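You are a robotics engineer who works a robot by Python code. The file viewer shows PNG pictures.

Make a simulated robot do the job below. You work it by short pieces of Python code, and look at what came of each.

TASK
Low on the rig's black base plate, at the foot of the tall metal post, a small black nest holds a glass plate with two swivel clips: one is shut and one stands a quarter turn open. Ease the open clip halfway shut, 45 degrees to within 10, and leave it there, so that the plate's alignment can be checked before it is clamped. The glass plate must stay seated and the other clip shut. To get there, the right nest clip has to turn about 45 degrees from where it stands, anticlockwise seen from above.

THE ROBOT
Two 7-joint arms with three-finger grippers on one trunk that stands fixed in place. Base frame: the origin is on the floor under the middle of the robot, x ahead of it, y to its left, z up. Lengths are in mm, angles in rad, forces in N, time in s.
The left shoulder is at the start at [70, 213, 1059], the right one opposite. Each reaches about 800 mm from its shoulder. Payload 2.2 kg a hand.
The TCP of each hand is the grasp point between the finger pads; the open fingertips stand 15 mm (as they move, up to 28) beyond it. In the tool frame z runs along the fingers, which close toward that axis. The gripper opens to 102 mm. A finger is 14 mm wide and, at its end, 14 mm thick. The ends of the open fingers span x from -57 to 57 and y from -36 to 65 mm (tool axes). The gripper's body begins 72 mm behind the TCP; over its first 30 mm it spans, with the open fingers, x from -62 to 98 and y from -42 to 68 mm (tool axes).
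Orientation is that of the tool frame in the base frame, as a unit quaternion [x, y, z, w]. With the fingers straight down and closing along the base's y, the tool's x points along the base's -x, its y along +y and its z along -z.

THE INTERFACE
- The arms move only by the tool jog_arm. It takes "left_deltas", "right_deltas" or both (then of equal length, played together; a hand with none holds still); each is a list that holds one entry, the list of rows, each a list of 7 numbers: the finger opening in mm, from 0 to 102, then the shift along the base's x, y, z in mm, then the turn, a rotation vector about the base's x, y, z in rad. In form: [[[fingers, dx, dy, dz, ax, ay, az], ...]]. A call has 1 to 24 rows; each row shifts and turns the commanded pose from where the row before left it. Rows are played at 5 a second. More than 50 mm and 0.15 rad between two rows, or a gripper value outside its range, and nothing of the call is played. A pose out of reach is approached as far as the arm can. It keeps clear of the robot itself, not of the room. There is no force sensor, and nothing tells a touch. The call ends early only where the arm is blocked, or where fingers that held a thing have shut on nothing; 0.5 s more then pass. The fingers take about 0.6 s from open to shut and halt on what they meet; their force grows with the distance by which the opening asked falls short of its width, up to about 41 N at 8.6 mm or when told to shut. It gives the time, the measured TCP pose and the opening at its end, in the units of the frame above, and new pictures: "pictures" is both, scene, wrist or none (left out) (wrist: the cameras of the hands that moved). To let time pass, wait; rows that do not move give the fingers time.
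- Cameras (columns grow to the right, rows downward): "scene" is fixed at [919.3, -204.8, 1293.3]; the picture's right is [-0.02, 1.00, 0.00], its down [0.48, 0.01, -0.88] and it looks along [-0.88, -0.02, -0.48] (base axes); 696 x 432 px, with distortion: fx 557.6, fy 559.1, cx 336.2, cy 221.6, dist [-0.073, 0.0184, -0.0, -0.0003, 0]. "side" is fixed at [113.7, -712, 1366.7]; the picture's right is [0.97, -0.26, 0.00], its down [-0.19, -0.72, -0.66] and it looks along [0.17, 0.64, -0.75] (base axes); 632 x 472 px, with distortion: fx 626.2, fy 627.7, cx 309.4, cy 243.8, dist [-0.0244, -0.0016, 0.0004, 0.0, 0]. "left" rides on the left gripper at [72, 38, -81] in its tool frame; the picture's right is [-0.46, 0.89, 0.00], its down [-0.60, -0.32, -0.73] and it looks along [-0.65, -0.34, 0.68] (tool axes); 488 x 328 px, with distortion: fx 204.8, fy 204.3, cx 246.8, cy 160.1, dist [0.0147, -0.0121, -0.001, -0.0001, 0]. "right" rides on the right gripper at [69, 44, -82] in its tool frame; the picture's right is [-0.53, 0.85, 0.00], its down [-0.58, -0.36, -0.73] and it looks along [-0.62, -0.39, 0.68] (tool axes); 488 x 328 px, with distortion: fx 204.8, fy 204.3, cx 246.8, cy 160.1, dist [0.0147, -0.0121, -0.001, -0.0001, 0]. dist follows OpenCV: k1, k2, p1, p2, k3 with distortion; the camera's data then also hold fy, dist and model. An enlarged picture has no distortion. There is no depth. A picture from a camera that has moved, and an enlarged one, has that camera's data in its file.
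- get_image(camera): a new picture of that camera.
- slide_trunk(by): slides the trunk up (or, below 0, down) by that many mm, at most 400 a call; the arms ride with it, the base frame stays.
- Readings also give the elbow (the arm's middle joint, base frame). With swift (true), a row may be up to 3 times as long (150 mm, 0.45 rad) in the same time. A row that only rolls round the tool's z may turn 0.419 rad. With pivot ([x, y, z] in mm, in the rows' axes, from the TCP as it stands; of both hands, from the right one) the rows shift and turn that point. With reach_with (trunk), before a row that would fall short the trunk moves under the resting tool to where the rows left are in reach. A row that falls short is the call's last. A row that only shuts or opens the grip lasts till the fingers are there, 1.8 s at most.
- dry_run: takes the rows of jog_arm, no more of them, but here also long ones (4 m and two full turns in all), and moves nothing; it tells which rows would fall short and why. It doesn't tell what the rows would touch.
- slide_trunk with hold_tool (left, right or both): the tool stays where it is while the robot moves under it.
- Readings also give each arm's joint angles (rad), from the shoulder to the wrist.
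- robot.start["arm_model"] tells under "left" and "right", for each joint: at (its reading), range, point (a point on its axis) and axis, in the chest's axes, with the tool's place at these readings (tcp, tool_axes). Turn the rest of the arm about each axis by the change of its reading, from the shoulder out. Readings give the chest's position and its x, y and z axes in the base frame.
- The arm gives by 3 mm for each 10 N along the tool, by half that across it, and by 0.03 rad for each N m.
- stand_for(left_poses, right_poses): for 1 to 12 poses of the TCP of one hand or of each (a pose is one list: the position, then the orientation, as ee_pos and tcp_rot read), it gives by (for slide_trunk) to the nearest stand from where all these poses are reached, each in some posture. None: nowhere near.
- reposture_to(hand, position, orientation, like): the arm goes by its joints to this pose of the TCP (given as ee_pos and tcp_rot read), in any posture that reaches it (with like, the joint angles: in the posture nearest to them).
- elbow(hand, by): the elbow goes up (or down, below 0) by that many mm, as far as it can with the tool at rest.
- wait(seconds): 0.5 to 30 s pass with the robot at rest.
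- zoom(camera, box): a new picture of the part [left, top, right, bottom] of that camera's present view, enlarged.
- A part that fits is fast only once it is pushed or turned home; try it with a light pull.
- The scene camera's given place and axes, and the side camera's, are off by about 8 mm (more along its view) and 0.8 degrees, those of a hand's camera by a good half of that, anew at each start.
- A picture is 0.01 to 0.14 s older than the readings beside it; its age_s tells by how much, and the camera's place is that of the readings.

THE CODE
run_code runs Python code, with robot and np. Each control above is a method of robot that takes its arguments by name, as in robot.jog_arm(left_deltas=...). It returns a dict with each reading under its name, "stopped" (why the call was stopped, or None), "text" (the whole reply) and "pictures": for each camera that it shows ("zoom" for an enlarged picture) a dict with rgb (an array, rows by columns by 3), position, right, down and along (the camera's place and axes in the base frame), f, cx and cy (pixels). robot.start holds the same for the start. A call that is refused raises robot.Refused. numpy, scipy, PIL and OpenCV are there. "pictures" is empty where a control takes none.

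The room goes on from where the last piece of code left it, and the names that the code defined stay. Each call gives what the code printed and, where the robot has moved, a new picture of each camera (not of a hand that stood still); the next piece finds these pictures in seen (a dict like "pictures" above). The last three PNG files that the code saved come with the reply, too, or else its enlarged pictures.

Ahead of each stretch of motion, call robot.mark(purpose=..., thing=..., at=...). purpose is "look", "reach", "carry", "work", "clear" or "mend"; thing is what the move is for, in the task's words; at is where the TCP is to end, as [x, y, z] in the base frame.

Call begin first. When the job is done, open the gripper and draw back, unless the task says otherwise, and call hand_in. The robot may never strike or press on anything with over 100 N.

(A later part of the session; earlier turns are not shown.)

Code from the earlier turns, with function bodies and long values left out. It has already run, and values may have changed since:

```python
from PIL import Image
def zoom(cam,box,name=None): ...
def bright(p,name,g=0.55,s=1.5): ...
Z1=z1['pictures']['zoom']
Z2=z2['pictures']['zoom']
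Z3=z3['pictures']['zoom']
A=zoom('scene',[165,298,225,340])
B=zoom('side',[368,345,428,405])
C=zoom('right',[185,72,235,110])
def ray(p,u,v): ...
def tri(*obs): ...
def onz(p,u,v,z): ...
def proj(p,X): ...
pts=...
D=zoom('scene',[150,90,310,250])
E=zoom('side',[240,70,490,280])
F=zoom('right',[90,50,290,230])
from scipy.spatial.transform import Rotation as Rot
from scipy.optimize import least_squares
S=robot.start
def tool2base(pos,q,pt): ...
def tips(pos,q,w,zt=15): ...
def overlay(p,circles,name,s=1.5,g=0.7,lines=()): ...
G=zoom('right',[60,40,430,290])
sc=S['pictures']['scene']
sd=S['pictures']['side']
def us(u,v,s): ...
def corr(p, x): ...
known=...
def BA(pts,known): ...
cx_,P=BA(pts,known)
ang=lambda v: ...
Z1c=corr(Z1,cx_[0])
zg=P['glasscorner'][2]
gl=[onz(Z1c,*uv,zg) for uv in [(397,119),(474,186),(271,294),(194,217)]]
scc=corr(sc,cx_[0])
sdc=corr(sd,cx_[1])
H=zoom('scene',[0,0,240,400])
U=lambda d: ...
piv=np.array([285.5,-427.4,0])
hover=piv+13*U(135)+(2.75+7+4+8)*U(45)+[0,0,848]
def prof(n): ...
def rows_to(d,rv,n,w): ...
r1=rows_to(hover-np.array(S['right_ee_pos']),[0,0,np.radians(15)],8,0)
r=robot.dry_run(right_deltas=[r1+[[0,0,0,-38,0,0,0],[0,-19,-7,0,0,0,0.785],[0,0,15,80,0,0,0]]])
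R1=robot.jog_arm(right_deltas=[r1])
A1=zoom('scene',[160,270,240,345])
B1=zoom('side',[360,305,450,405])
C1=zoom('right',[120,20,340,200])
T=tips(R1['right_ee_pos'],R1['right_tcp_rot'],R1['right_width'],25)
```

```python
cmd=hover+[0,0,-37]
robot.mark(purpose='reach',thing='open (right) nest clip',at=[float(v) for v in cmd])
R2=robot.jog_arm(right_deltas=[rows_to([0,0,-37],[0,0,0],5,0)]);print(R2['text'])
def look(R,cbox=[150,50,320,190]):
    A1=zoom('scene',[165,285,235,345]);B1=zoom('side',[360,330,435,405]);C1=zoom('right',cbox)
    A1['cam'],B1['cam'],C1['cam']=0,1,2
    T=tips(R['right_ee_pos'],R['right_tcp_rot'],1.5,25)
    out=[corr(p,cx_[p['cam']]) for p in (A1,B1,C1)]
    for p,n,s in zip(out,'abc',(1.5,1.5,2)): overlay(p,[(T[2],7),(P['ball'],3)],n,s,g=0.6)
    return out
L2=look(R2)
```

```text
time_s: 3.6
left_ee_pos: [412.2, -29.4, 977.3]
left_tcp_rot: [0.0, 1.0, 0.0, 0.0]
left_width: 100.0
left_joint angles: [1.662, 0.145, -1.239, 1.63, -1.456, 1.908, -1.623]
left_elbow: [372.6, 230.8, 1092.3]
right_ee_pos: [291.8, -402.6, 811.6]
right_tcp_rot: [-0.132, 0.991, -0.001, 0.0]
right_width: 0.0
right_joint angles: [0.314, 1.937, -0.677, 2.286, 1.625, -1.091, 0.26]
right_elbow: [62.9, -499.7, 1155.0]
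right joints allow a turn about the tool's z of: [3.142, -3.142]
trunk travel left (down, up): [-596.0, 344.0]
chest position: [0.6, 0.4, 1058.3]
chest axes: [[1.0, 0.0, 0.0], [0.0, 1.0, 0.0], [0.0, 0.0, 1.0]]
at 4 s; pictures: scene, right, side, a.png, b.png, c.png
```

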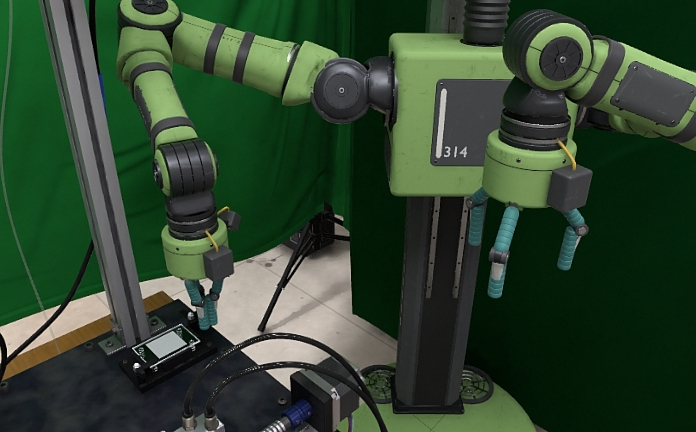

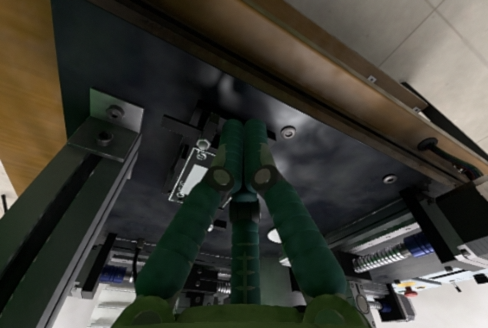

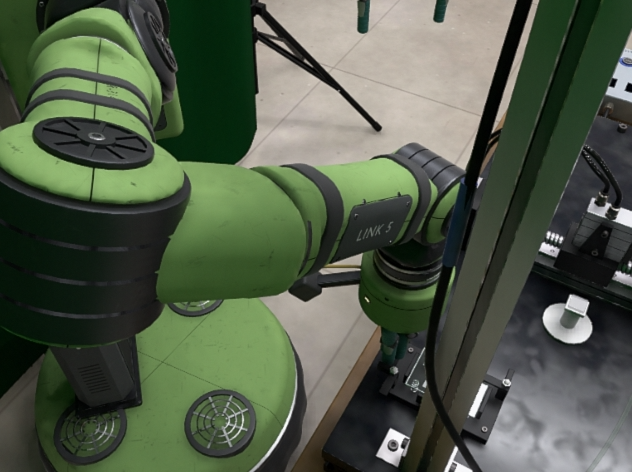

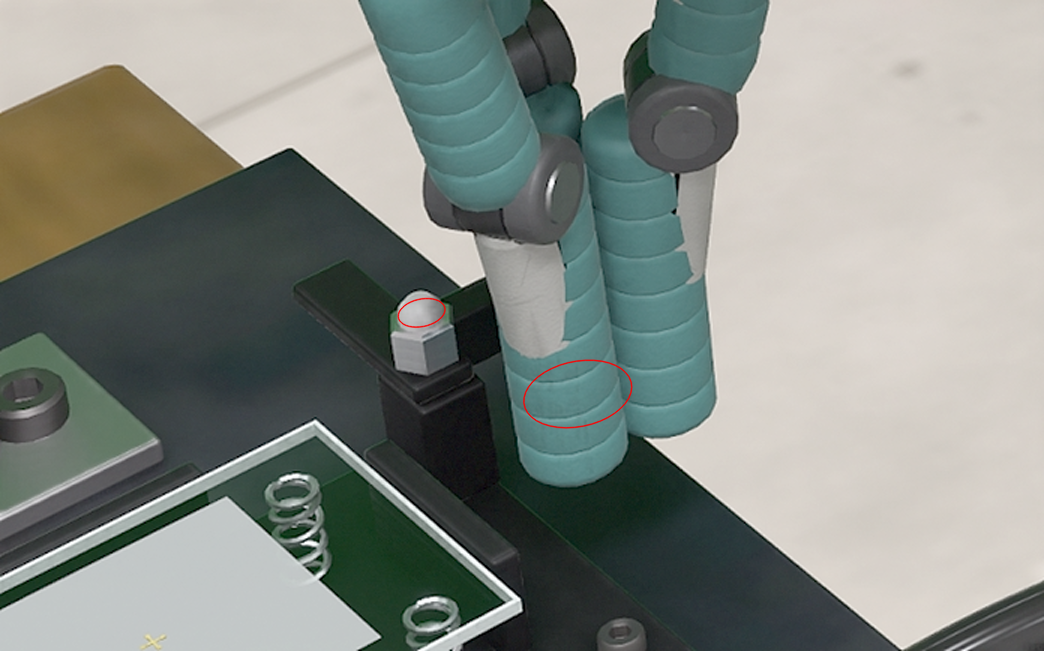

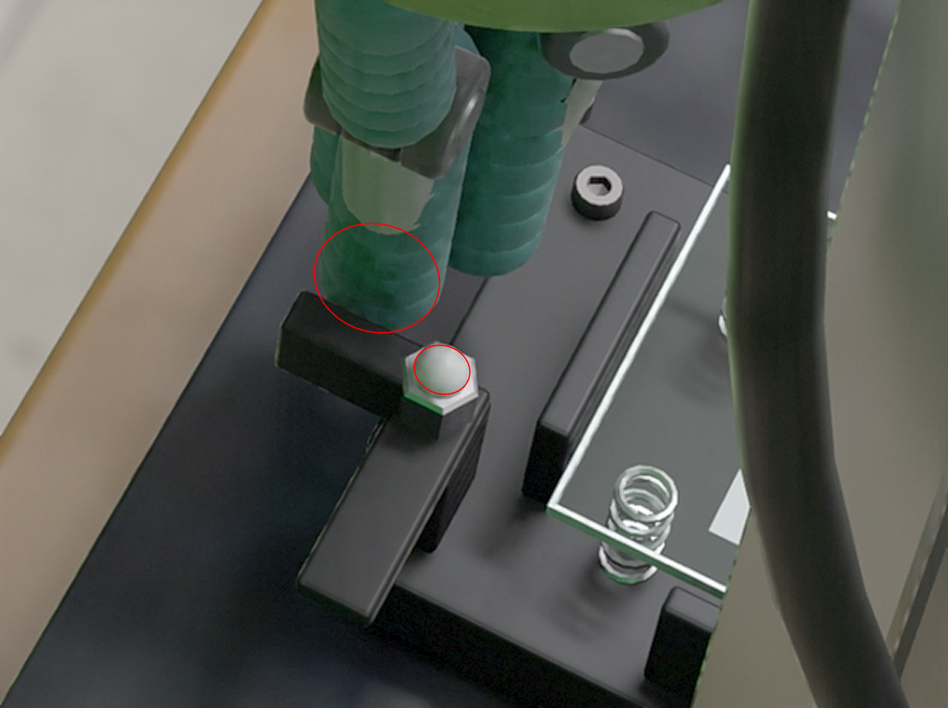

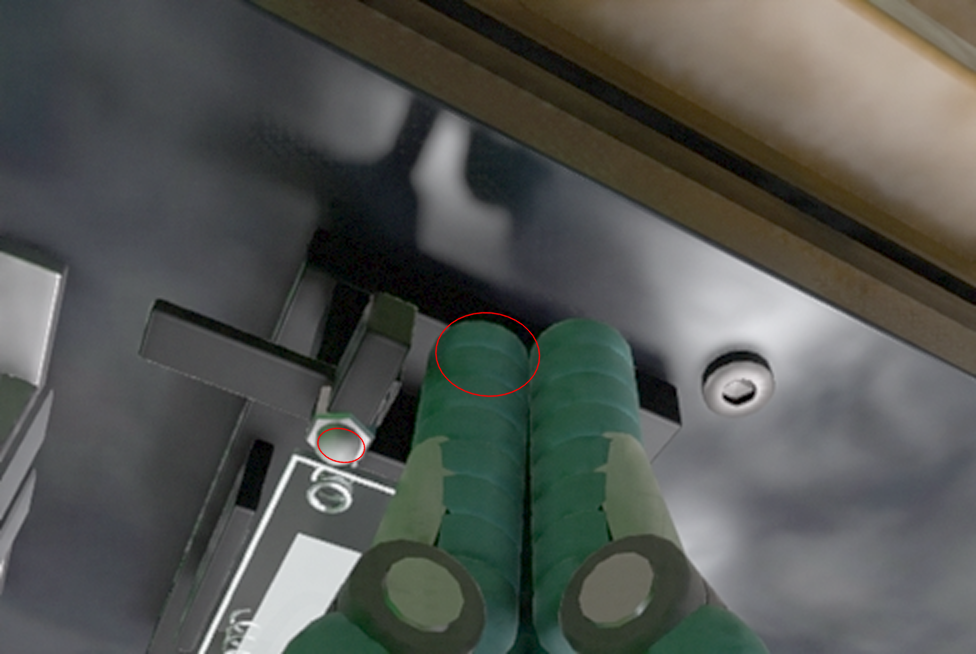

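```python
p0=cmd+4*U(225)+0.5*U(135)
rows=[[0,*map(float,(p0-cmd)/2),0,0,0]]*2
def arc(p0,steps):
    rows=[];p=p0.copy()
    for d in steps:
        c=piv+[0,0,p[2]];q=c+Rot.from_rotvec([0,0,np.radians(d)]).apply(p-c)
        rows.append([0,*map(float,q-p),0,0,float(np.radians(d))]);p=q
    return rows,p
ra,cmd2=arc(p0,[4.5]*8+[4,2.5,1.5])
robot.mark(purpose='work',thing='open (right) nest clip',at=[float(v) for v in cmd2])
R3=robot.jog_arm(right_deltas=[rows+ra]);print(cmd2,R3['text'])
L3=look(R3)
```

```text
[ 272.31183633 -409.41709592  811.        ] time_s: 6.6
left_ee_pos: [412.2, -29.4, 977.3]
left_tcp_rot: [0.0, 1.0, 0.0, 0.0]
left_width: 100.0
left_joint angles: [1.662, 0.145, -1.239, 1.63, -1.456, 1.908, -1.623]
left_elbow: [372.6, 230.8, 1092.3]
right_ee_pos: [273.7, -408.9, 810.7]
right_tcp_rot: [-0.492, 0.871, 0.001, 0.001]
right_width: 0.0
right_joint angles: [0.367, 2.014, -0.787, 2.323, 1.637, -1.018, -0.545]
right_elbow: [47.8, -493.3, 1169.1]
right joints allow a turn about the tool's z of: [4.014, -2.443]
trunk travel left (down, up): [-596.0, 344.0]
chest position: [0.6, 0.4, 1058.3]
chest axes: [[1.0, 0.0, 0.0], [0.0, 1.0, 0.0], [0.0, 0.0, 1.0]]
at 7 s; pictures: scene, right, side, a.png, b.png, c.png
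```

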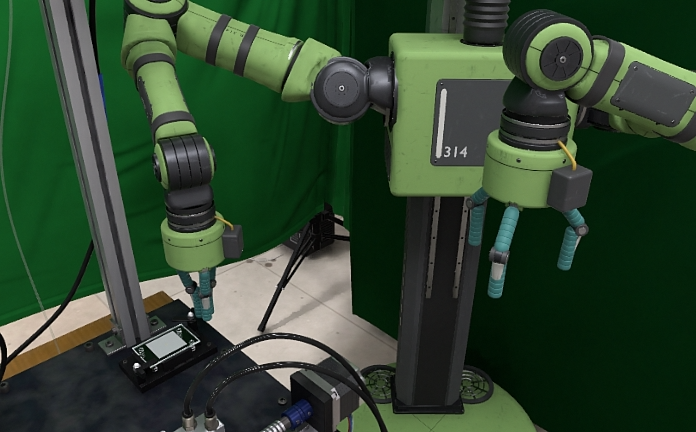

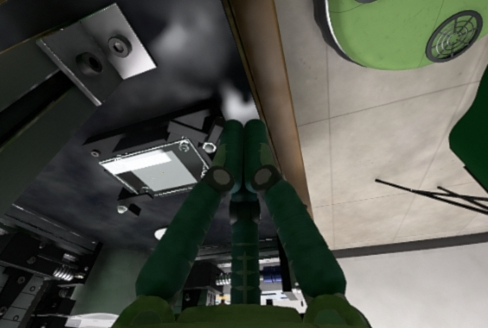

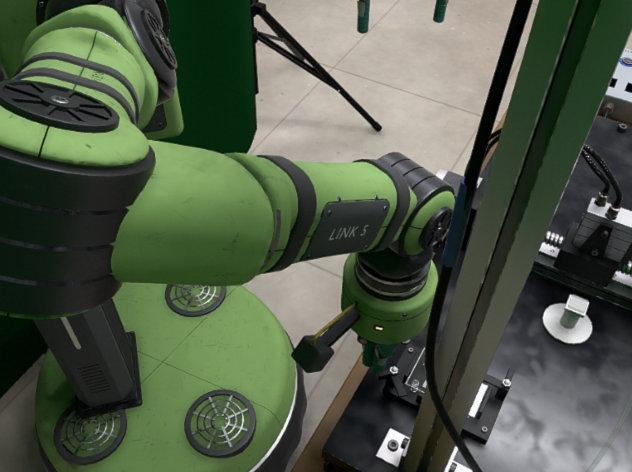

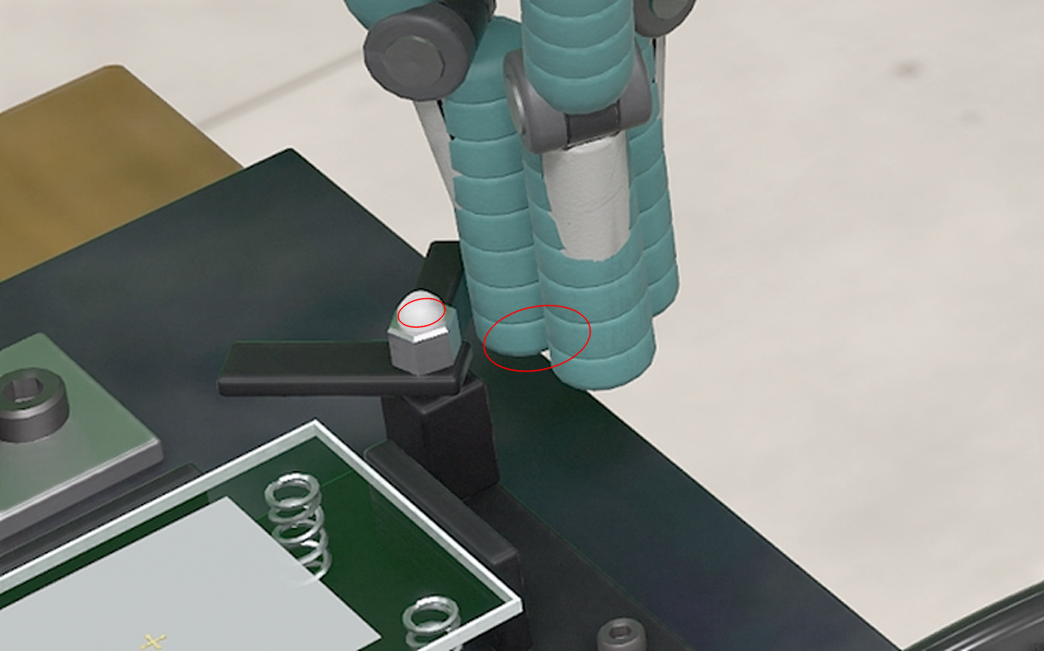

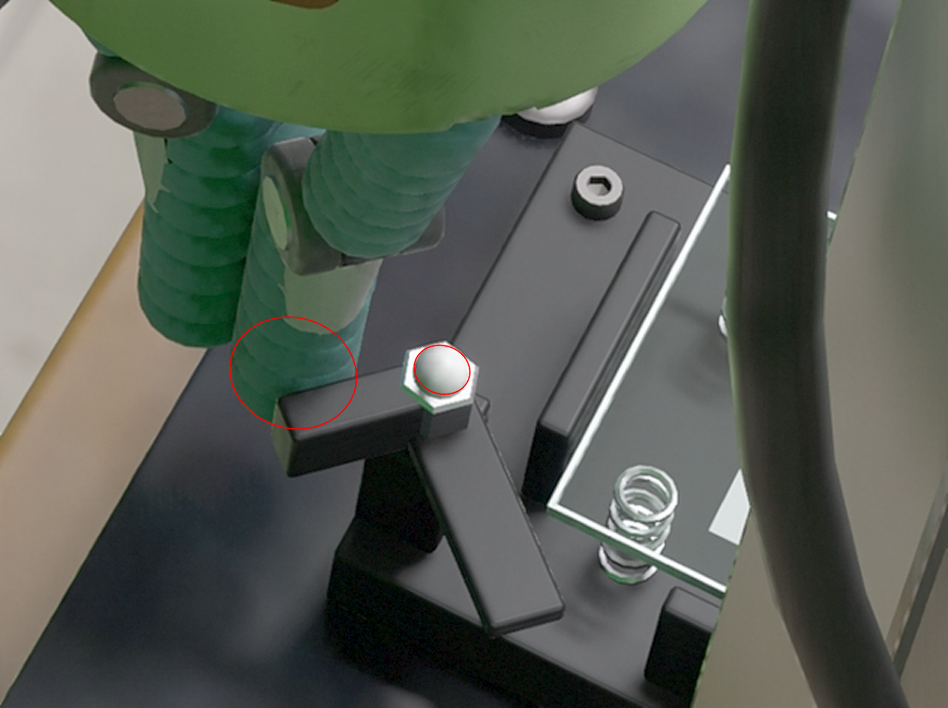

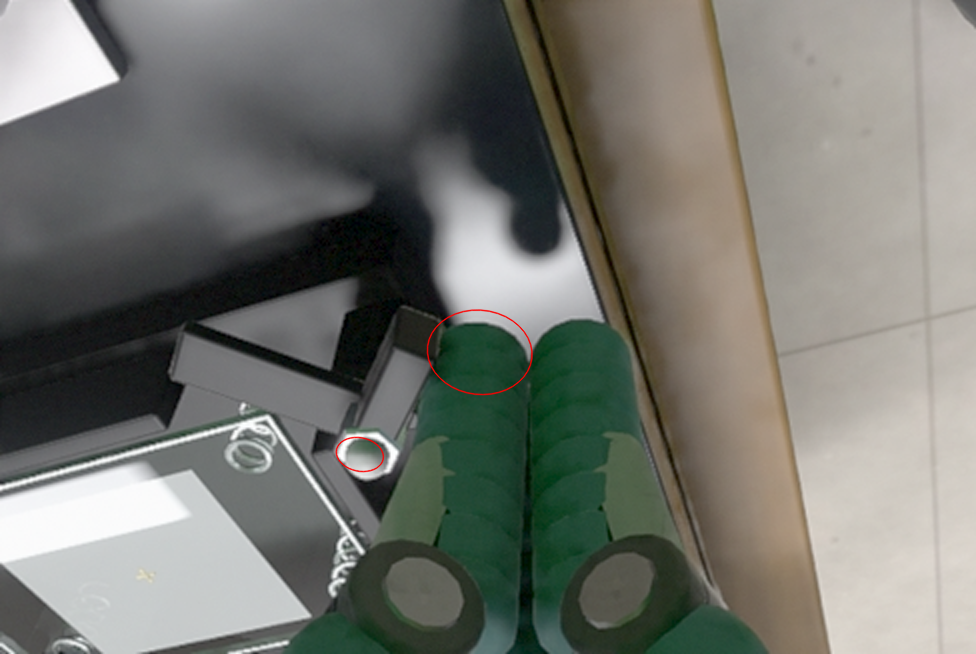

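```python
def edge(p,a,b,z,s=1.5):
    f=lambda uv:(lambda o,d:o+d*(z-o[2])/d[2])(*ray(p,*us(*uv,s)))
    return round(ang(f(b)-f(a)),1)
print('side arm edge before',edge(L2[1],(385,420),(299,576),791.3),'after',edge(L3[1],(414,443),(492,627),791.3),edge(L3[1],(477,405),(562,606),791.3))
print('scene arm edge before',edge(L2[0],(415,390),(294,288),791.3),'after',edge(L3[0],(456,380),(221,380),791.3))
def model(th):
    Rz=Rot.from_rotvec([0,0,np.radians(th)]);c=P['ball']*[1,1,0]
    arm=[P['armtipL']+31*U(46),P['armtipL'],P['armtipR'],P['armtipR']+31*U(46)]
    tab=[P['tabtip1']-13*U(135.5),P['tabtip1'],P['tabtip2'],P['tabtip2']-13*U(135.5)]
    return [[c+Rz.apply(x-c) for x in L] for L in (arm,tab)]
overlay(L3[0],[],'a',1.5,.6,model(45));overlay(L3[1],[],'b',1.5,.6,model(45))
```

```text
side arm edge before 225.0 after 271.1 270.6
scene arm edge before 225.4 after 270.5
at 7 s; pictures: a.png, b.png
```

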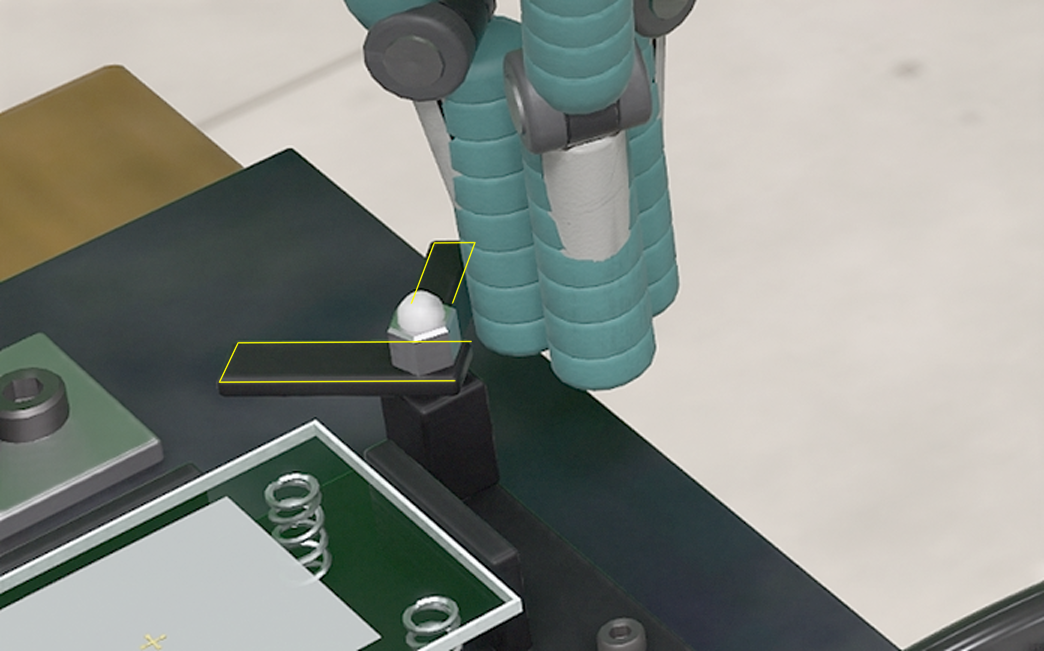

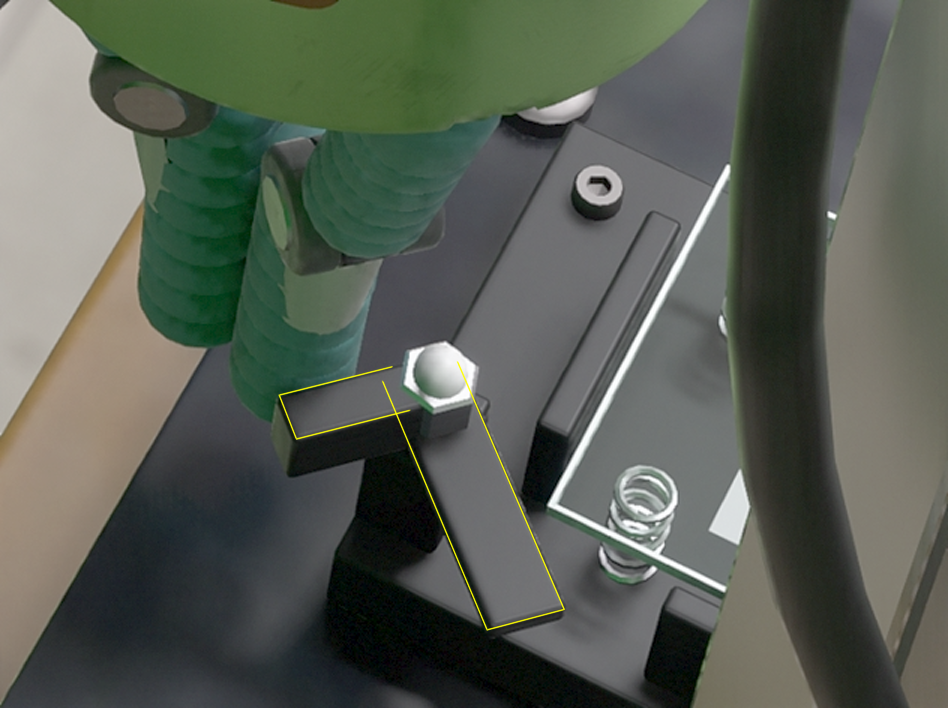

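```python
rows=[[0,-0.5,3,0,0,0,0],[0,-1,5,4,0,0,0],[0,-1,7,14,0,0,0],[0,-1.5,9,24,0,0,0],[0,-1.5,10,28,0,0,0],[100,-1.5,9,26,0,0,0],[100,-1,6,18,0,0,0],[100,0,2,6,0,0,0]]
end=cmd2+np.array(rows)[:,1:4].sum(0)
robot.mark(purpose='clear',thing='right nest clip',at=[float(v) for v in end])
R4=robot.jog_arm(right_deltas=[rows]);print(R4['text'])
a=corr(zoom('scene',[110,295,230,400]),cx_[0]);b=corr(zoom('side',[370,330,530,450]),cx_[1])
overlay(a,[],'a',1.5,.6,model(45));overlay(b,[],'b',1.5,.6,model(45))
Image.fromarray(np.clip(np.abs(a['rgb'].astype(int)-Z1['rgb'])*4,0,255).astype(np.uint8)).save('c.png')
```

```text
time_s: 8.6
left_ee_pos: [412.2, -29.4, 977.2]
left_tcp_rot: [0.0, 1.0, 0.0, 0.0]
left_width: 100.0
left_joint angles: [1.662, 0.145, -1.239, 1.628, -1.454, 1.908, -1.623]
left_elbow: [372.6, 230.8, 1092.3]
right_ee_pos: [265.2, -355.7, 932.9]
right_tcp_rot: [-0.491, 0.871, -0.002, 0.0]
right_width: 97.5
right_joint angles: [0.511, 2.152, -0.415, 2.433, 2.026, -1.304, -0.492]
right_elbow: [18.6, -473.7, 1207.9]
right joints allow a turn about the tool's z of: [3.665, -2.618]
trunk travel left (down, up): [-596.0, 344.0]
chest position: [0.6, 0.5, 1058.3]
chest axes: [[1.0, 0.0, -0.0001], [0.0, 1.0, -0.0001], [0.0001, 0.0001, 1.0]]
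at 9 s; pictures: scene, right, side, a.png, b.png, c.png
```

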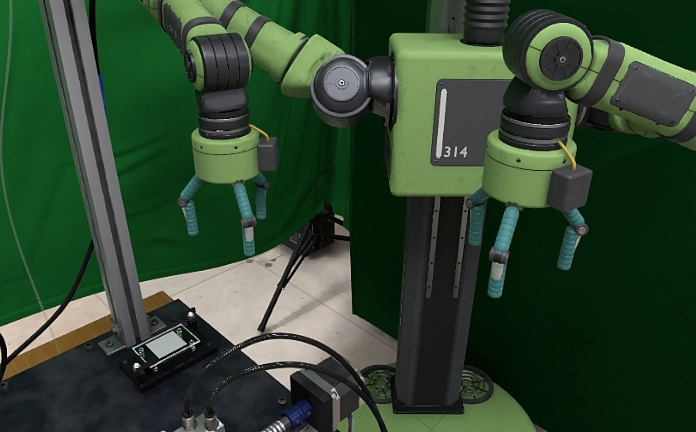

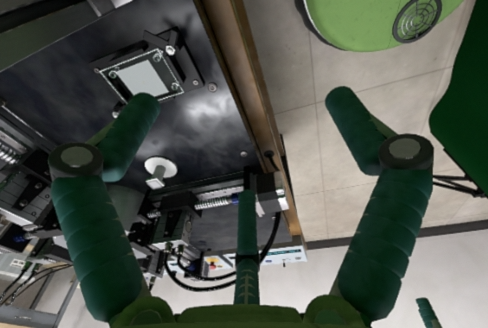

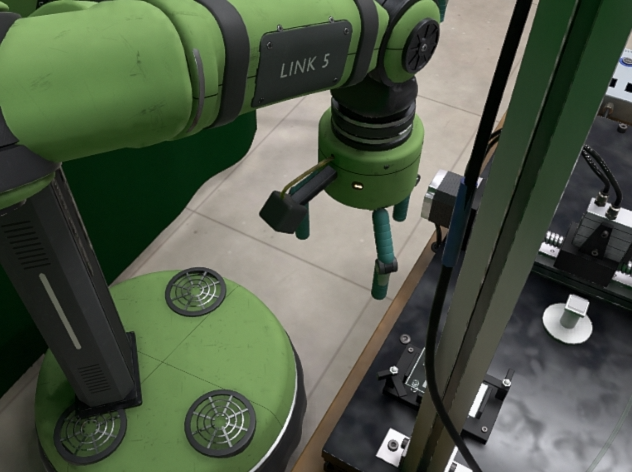

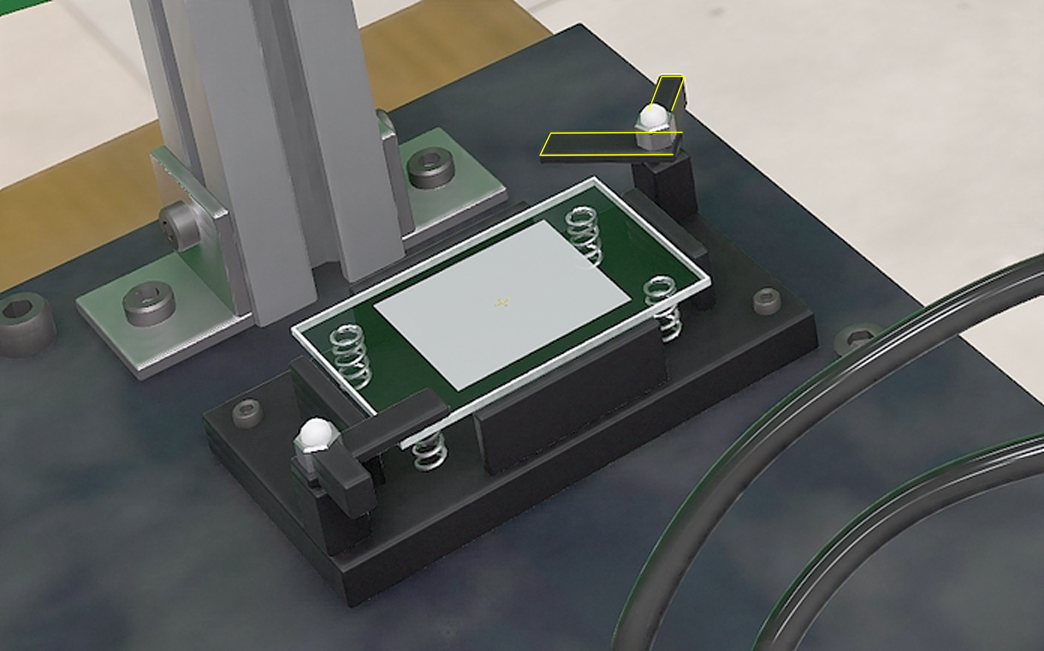

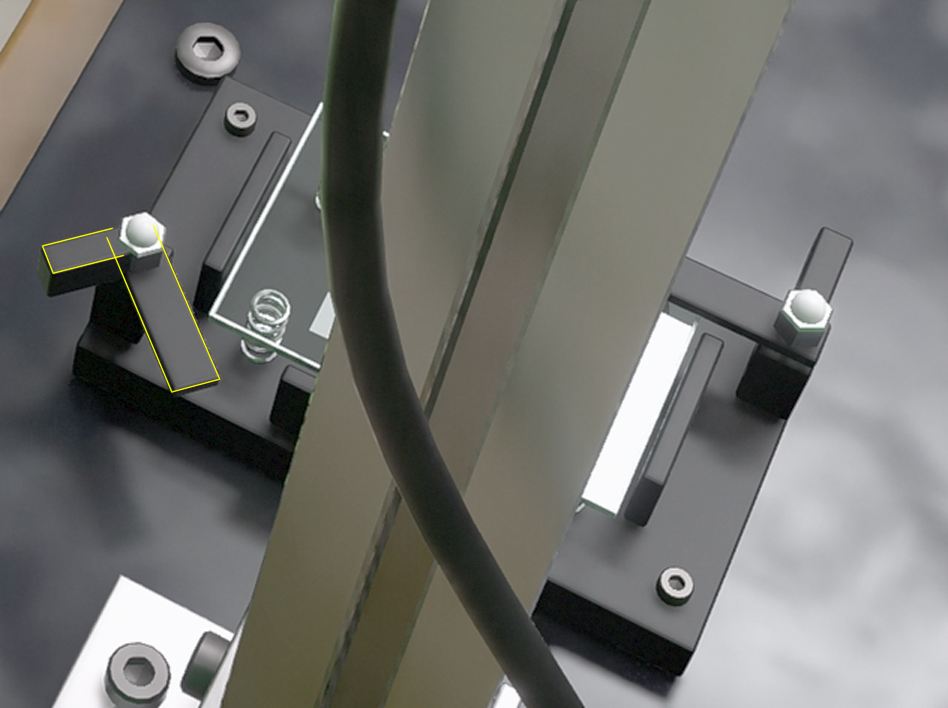

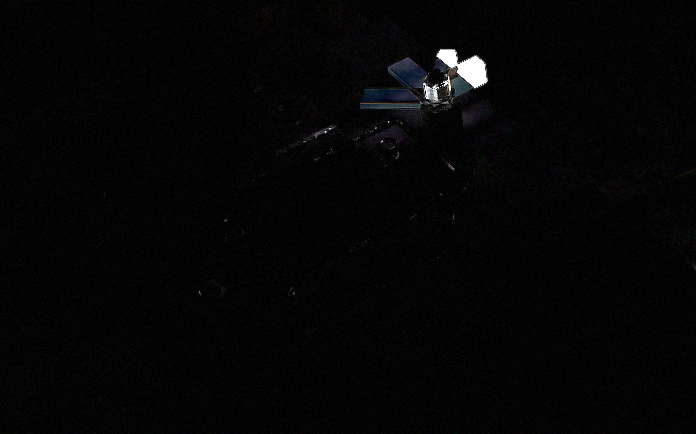

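Request:
hand_in()

```text
Handed in.
```

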